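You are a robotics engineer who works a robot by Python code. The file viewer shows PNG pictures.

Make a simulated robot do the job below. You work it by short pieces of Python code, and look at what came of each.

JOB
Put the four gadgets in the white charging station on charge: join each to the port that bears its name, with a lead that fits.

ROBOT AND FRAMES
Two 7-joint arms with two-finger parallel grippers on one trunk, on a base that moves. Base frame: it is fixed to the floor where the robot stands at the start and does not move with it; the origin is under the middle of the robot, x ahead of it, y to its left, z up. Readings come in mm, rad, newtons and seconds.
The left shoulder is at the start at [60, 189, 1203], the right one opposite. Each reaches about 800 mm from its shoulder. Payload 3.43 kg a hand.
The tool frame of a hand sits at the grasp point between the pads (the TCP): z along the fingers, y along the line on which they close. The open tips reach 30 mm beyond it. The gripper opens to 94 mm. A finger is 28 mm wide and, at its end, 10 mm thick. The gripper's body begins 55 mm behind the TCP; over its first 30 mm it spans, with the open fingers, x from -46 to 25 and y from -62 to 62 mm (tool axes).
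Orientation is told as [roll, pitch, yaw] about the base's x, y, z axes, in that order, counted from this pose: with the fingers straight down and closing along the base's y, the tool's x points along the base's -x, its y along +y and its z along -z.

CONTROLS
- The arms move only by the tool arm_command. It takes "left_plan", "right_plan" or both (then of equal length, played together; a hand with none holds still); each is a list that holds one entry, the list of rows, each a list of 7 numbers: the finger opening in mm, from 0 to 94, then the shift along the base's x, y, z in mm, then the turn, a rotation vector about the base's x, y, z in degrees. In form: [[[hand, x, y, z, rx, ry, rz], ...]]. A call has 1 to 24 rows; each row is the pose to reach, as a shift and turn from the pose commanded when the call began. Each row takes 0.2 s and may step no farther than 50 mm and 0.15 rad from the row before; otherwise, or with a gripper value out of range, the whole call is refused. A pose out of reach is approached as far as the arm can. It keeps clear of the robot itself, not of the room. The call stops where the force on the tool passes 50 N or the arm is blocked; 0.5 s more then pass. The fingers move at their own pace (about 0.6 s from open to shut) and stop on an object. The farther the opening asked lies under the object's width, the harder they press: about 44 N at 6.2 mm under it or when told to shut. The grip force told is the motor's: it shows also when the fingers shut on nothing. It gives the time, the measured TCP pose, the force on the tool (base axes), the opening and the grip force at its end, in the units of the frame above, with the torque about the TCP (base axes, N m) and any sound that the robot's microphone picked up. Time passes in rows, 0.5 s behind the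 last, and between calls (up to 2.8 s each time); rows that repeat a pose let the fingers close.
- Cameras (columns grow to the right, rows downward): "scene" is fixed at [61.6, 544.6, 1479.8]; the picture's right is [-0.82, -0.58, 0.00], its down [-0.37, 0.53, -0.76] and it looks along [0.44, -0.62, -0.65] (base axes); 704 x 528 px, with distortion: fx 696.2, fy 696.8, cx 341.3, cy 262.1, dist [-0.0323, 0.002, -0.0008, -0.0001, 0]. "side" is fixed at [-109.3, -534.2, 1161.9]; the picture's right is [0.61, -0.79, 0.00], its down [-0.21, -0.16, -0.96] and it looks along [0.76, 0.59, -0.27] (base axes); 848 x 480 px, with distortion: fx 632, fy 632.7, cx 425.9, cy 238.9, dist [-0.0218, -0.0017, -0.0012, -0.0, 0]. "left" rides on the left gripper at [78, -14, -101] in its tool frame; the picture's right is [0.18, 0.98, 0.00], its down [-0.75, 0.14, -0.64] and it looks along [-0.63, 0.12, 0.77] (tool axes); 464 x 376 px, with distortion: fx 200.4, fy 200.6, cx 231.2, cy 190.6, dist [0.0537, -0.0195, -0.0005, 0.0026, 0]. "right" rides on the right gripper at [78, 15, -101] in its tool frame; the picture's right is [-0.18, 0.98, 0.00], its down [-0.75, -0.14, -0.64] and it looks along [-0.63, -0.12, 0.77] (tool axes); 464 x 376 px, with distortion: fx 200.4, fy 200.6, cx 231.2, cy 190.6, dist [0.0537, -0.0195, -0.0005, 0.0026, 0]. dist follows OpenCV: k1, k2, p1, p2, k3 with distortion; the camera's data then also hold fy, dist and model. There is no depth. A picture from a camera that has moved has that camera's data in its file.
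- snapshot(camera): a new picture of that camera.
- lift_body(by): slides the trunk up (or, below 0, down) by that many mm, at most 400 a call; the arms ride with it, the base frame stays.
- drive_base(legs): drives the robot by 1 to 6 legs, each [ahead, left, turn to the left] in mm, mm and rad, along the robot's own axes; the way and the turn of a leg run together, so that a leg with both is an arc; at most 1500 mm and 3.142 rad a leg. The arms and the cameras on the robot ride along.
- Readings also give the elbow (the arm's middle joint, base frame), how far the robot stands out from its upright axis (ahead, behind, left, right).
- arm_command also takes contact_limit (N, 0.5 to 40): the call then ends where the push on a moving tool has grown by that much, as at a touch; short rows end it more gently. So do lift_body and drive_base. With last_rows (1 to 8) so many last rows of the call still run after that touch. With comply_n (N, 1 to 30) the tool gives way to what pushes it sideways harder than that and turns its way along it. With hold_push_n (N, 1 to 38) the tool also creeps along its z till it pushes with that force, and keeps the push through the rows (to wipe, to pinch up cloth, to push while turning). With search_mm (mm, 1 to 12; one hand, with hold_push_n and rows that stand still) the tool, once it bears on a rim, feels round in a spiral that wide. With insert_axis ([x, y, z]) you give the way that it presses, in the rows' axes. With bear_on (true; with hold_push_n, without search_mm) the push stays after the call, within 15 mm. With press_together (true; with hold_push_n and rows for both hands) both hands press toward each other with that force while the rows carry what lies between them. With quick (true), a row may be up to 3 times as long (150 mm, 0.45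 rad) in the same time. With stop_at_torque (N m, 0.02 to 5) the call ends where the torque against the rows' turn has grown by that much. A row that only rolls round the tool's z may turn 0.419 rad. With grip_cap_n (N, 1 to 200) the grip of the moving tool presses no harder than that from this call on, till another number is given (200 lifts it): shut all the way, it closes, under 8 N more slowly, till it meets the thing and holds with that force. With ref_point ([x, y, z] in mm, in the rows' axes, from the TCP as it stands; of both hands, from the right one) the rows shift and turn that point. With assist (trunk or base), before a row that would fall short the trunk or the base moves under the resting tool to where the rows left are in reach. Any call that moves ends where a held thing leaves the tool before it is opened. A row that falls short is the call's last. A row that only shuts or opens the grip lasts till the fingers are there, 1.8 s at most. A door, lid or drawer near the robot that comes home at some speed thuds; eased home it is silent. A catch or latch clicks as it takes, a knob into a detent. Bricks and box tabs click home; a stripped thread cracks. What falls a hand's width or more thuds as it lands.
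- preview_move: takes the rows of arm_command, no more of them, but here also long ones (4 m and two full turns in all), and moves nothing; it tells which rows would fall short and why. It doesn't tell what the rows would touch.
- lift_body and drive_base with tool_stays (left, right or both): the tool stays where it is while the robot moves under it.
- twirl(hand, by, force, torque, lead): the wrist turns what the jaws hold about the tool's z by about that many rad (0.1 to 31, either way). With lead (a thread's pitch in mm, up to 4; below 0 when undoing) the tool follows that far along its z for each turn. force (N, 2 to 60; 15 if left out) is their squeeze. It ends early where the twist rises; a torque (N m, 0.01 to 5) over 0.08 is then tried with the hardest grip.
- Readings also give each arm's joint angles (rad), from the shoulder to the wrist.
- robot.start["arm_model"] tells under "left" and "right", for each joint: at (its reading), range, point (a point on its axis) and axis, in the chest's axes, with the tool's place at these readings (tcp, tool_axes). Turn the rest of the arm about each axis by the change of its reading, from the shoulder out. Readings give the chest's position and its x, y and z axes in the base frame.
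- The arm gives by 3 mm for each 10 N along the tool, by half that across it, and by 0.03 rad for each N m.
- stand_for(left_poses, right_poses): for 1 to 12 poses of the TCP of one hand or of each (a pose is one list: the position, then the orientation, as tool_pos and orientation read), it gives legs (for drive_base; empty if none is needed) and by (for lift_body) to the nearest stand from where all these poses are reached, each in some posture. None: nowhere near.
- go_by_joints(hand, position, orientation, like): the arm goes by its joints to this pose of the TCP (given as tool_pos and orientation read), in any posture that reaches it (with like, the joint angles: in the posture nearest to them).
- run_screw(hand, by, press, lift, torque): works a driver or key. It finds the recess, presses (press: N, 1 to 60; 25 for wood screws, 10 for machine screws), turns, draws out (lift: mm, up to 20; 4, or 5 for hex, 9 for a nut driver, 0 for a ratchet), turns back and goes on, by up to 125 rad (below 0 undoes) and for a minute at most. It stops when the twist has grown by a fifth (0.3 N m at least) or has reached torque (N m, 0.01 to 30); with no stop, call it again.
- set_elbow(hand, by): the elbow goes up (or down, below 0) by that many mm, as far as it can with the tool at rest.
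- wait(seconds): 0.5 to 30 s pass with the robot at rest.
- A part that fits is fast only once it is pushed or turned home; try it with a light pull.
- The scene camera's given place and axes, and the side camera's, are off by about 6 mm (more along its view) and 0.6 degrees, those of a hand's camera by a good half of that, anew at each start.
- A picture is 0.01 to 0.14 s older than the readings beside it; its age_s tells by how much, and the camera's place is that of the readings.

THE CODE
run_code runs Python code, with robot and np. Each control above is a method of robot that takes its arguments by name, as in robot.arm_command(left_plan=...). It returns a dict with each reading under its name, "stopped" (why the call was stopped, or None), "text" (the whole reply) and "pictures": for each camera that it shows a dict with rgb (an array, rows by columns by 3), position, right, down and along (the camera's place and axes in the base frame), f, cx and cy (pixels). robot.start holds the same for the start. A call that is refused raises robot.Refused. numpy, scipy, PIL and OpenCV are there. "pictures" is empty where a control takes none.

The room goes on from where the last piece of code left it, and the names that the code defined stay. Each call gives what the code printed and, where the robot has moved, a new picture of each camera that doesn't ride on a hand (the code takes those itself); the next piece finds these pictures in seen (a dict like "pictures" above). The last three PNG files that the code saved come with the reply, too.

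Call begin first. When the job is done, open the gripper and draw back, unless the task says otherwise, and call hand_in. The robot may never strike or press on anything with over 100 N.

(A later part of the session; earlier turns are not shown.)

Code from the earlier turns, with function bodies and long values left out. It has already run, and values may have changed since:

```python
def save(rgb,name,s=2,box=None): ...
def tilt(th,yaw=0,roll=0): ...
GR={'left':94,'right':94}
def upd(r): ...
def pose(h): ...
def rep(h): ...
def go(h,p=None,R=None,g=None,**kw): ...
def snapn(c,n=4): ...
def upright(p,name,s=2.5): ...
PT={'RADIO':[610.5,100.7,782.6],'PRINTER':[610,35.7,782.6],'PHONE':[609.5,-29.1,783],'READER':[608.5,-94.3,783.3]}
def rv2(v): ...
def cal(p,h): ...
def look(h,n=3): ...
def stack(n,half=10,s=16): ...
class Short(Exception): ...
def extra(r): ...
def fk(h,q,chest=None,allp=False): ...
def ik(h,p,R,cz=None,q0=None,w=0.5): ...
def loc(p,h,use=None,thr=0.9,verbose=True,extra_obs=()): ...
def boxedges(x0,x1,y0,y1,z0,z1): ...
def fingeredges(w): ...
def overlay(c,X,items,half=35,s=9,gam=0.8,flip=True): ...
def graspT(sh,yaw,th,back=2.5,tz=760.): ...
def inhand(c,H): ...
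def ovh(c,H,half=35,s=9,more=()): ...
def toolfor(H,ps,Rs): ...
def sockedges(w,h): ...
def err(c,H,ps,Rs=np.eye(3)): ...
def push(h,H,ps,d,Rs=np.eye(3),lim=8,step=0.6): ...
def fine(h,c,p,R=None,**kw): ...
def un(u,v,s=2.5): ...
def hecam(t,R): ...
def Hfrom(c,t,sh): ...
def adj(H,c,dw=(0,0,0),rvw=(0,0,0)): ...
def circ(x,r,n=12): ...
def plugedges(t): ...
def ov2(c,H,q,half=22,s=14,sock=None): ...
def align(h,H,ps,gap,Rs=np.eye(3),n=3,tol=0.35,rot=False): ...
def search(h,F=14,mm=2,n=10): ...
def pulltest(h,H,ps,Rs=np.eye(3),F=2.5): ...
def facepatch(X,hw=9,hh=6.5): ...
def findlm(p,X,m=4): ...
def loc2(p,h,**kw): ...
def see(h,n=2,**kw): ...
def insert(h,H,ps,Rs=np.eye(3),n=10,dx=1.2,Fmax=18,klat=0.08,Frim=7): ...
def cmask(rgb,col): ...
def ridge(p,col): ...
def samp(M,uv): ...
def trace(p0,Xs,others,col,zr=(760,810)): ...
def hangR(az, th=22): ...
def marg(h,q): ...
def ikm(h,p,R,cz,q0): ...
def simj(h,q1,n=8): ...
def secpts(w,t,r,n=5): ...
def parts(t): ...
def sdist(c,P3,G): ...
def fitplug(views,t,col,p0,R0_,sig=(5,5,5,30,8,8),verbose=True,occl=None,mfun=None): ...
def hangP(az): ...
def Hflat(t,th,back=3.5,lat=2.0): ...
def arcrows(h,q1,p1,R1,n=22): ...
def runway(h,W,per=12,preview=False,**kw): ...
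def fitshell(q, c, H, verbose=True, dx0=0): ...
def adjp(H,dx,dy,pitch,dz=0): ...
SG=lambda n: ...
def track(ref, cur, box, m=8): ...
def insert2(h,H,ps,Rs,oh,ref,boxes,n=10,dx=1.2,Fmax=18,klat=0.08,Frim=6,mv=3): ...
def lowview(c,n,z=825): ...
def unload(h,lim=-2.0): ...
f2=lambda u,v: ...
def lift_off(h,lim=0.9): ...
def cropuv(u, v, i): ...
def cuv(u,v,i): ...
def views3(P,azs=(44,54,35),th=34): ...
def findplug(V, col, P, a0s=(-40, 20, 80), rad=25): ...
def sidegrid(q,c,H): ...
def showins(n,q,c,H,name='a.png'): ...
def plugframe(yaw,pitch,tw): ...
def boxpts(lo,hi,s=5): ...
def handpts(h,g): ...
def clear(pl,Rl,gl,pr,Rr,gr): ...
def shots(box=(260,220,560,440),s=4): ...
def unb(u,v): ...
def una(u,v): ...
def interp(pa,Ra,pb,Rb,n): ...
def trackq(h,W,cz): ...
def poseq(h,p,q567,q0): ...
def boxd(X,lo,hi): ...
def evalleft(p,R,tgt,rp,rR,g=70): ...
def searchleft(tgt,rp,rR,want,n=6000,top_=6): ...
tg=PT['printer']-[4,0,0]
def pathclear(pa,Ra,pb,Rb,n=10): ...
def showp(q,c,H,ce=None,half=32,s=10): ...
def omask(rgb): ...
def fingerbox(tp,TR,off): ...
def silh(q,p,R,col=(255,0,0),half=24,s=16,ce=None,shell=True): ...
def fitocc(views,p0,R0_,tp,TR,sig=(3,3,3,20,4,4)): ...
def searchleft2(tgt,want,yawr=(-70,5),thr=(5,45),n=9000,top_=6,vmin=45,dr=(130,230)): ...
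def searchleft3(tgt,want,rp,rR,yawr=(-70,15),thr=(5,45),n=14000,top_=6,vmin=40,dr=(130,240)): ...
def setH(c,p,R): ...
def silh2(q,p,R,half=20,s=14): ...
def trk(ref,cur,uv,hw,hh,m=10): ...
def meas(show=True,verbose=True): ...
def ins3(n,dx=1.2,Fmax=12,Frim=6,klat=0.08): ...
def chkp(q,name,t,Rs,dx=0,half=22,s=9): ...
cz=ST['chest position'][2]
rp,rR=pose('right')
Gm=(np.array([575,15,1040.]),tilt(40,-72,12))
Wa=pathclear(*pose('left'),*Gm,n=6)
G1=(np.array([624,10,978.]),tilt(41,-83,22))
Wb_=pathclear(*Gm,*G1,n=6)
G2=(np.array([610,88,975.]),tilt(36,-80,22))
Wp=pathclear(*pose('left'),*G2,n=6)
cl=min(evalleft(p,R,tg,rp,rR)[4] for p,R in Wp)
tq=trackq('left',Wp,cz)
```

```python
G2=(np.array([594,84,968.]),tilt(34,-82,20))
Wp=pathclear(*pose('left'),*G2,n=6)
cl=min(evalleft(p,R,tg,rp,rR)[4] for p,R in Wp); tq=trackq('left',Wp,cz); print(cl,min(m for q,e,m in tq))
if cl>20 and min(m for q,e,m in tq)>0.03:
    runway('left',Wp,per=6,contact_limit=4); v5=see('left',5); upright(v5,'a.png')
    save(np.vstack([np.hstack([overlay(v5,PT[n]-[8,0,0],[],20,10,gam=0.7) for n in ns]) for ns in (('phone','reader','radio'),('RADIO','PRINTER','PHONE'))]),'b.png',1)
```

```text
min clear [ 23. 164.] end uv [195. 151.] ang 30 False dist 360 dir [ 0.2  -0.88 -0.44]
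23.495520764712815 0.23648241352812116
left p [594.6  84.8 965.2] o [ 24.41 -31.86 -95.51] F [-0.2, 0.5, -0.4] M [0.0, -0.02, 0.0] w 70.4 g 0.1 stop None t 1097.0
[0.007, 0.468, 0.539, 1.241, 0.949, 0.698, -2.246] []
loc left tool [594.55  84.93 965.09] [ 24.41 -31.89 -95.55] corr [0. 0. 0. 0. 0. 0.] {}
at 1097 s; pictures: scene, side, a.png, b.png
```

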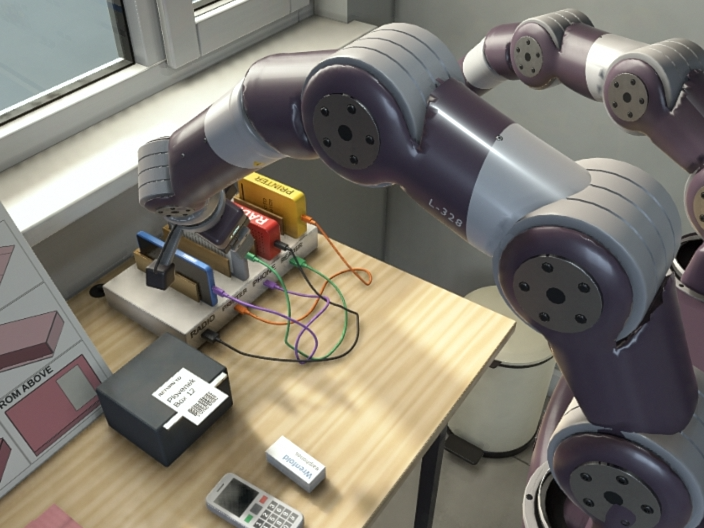

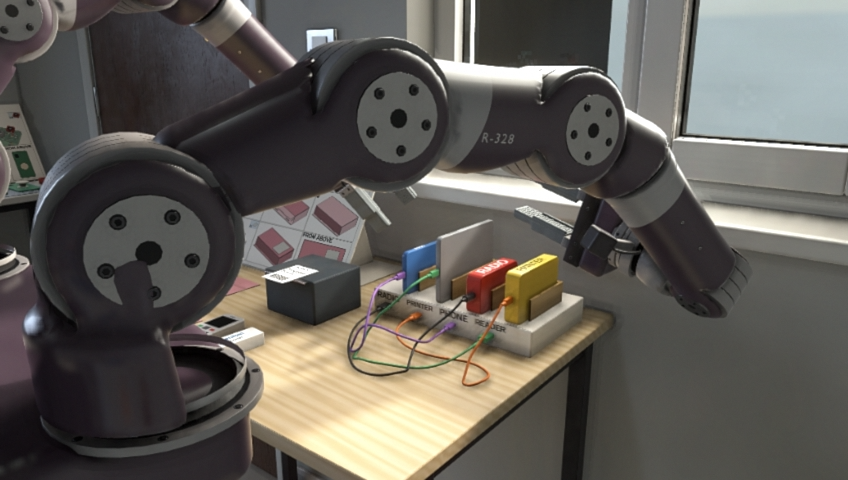

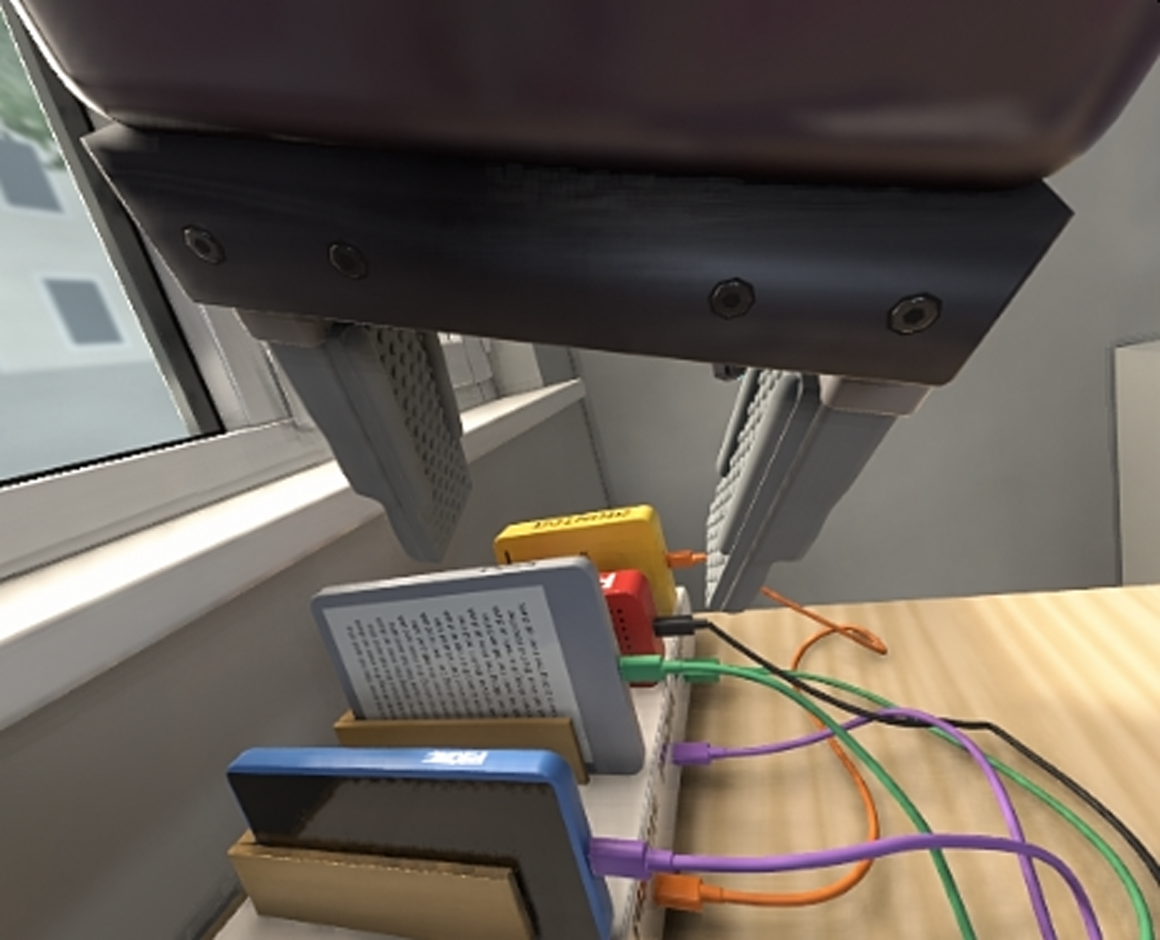

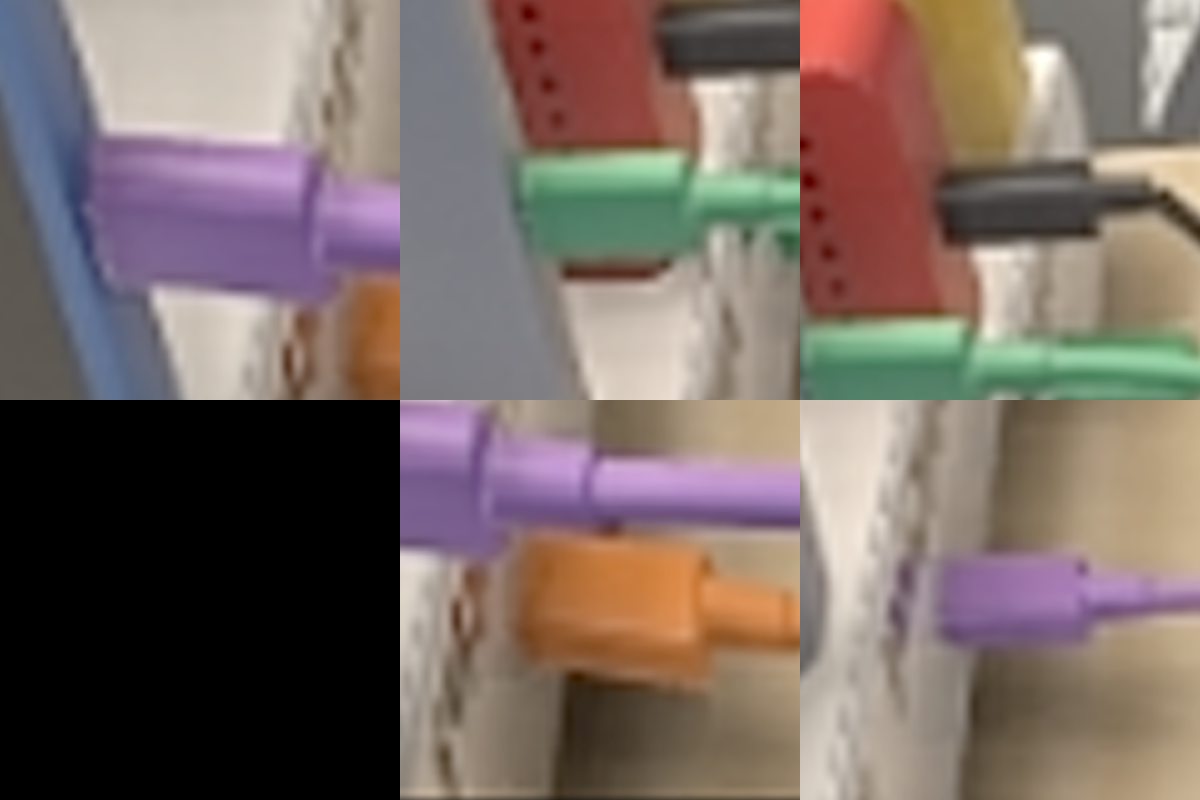

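```python
go('left',[520,90,1010],tilt(34,-65,8),g=94,step=25,contact_limit=5)
go('left',[360,220,1040],tilt(30,-30,0),g=94,step=30,ok=True)
p0,R0c=pose('right')
Wp=interp(p0,R0c,[430,-270,1060],rv2([-25,0,0])@R0c,10); GR['right']=94
runway('right',Wp,per=24,preview=True)
try: runway('right',Wp,per=10)
except Short as e_: print('short',e_)
upd(robot.wait(seconds=4)); rep('left'); rep('right')
sc=snapn('scene',3); sd=snapn('side',3)
st=robot.start['pictures']
save(np.hstack([st['scene']['rgb'],sc['rgb']]),'a.png',1.1); save(np.vstack([st['side']['rgb'],sd['rgb']]),'b.png',1.2); save(sc['rgb'],'c.png',3.2,(80,150,420,400))
```

```text
left p [ 519.5   89.1 1012.2] o [  9.17 -33.4  -70.13] F [0.5, -0.1, 1.1] M [-0.01, 0.01, 0.0] w 94.2 g 0.0 stop None t 1100.9
left p [ 359.6  219.6 1040.1] o [  0.06 -30.54 -30.02] F [-0.2, 0.4, -0.1] M [0.05, 0.06, 0.0] w 94.2 g 0.0 stop None t 1102.7
every row is in reach
right p [ 427.2 -269.8 1060. ] o [80.33 -0.52 -3.72] F [0.4, -0.6, 1.6] M [0.0, 0.01, 0.0] w 93.7 g 0.1 stop None t 1105.0
[0.674, 0.585, 0.464, 1.339, -2.147, -1.836, 2.185] []
left p [ 359.8  219.5 1040.1] o [  0.17 -30.31 -30.19] F [0.4, 0.0, 0.4] M [0.02, -0.01, -0.02] w 94.2 g 0.1 stop None t 1109.0
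right p [ 429.1 -270.3 1058.9] o [80.27 -0.34 -3.55] F [1.1, 0.4, -0.1] M [-0.03, -0.01, -0.03] w 93.7 g 0.0 stop None t 1109.0
at 1109 s; pictures: scene, side, a.png, b.png, c.png
```

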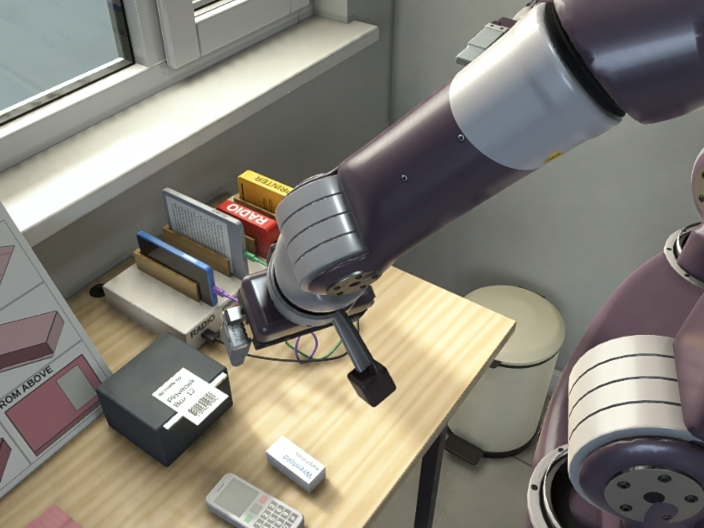

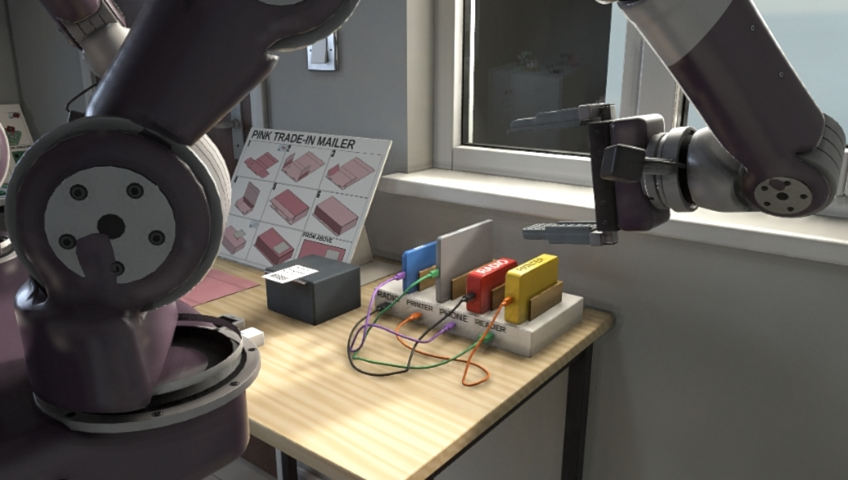

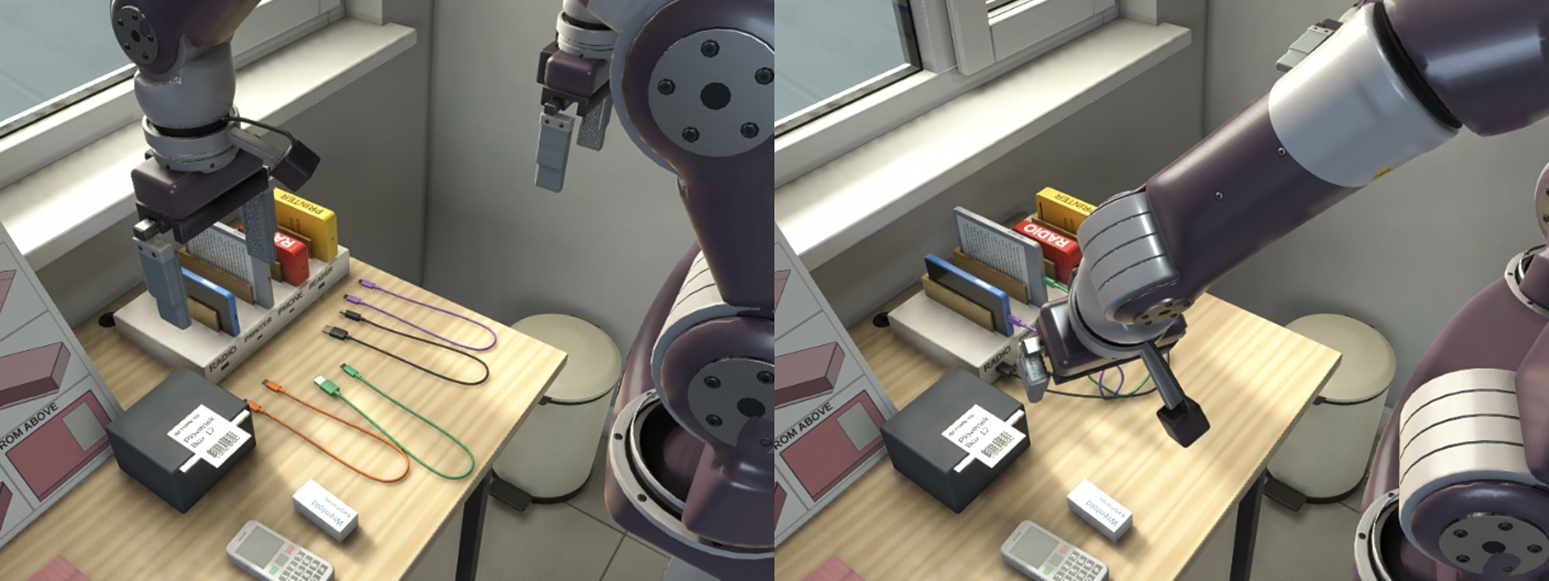

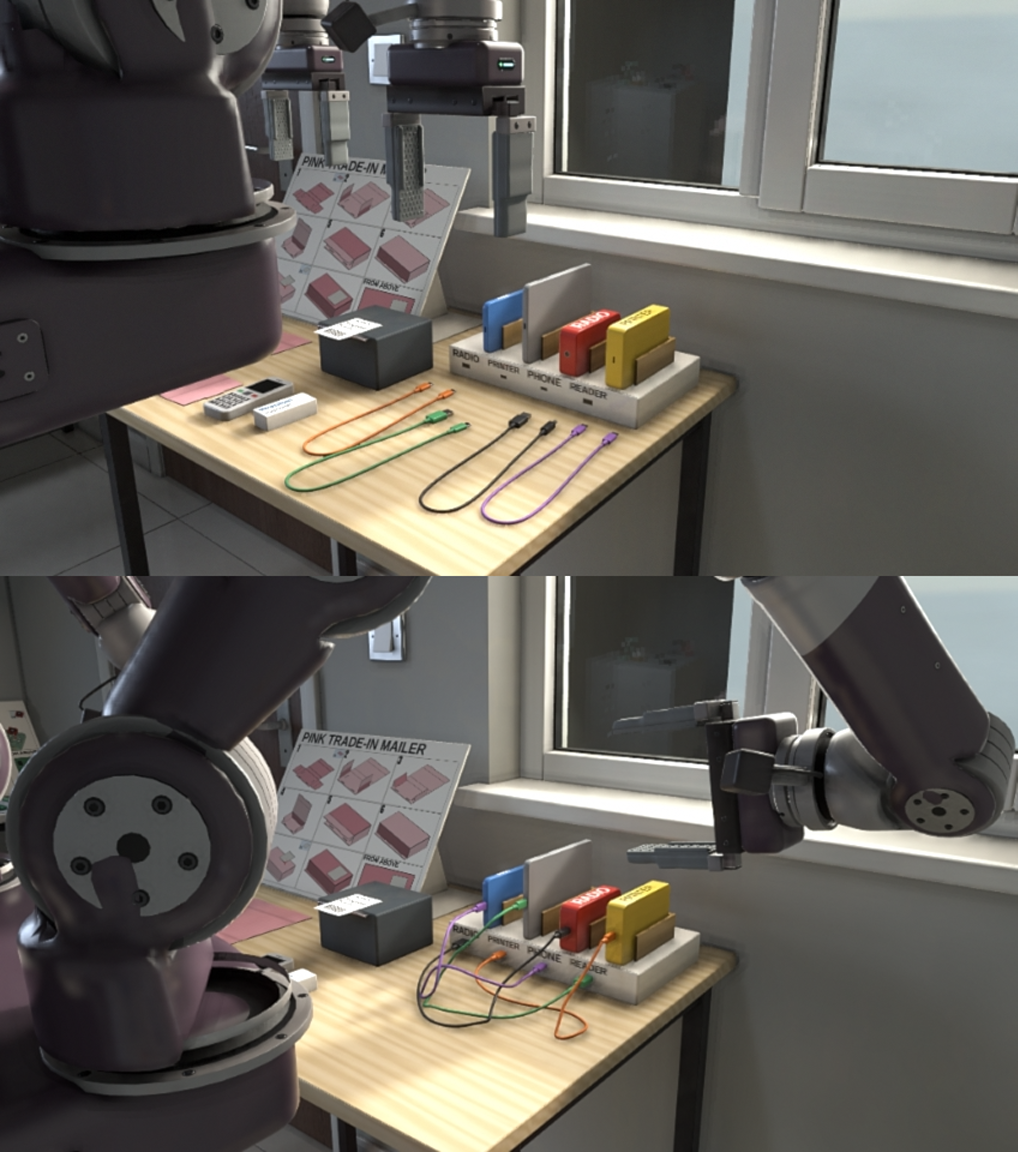

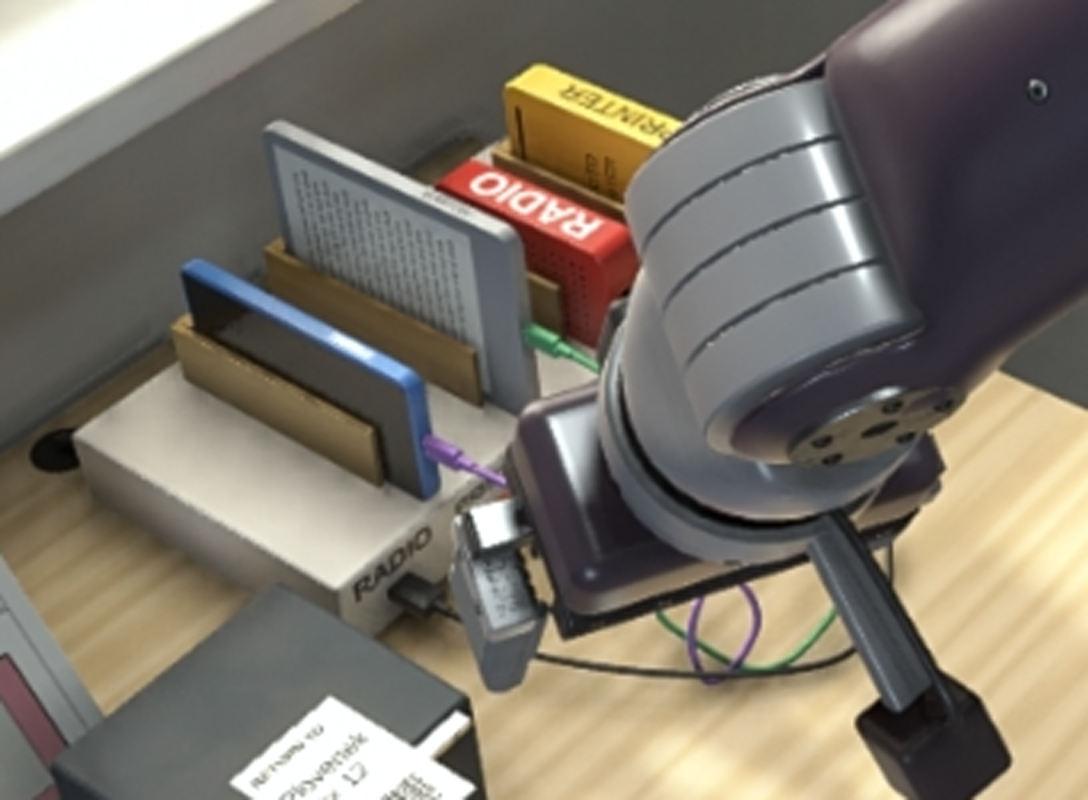

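Request:
hand_in()

```text
Handed in.
```

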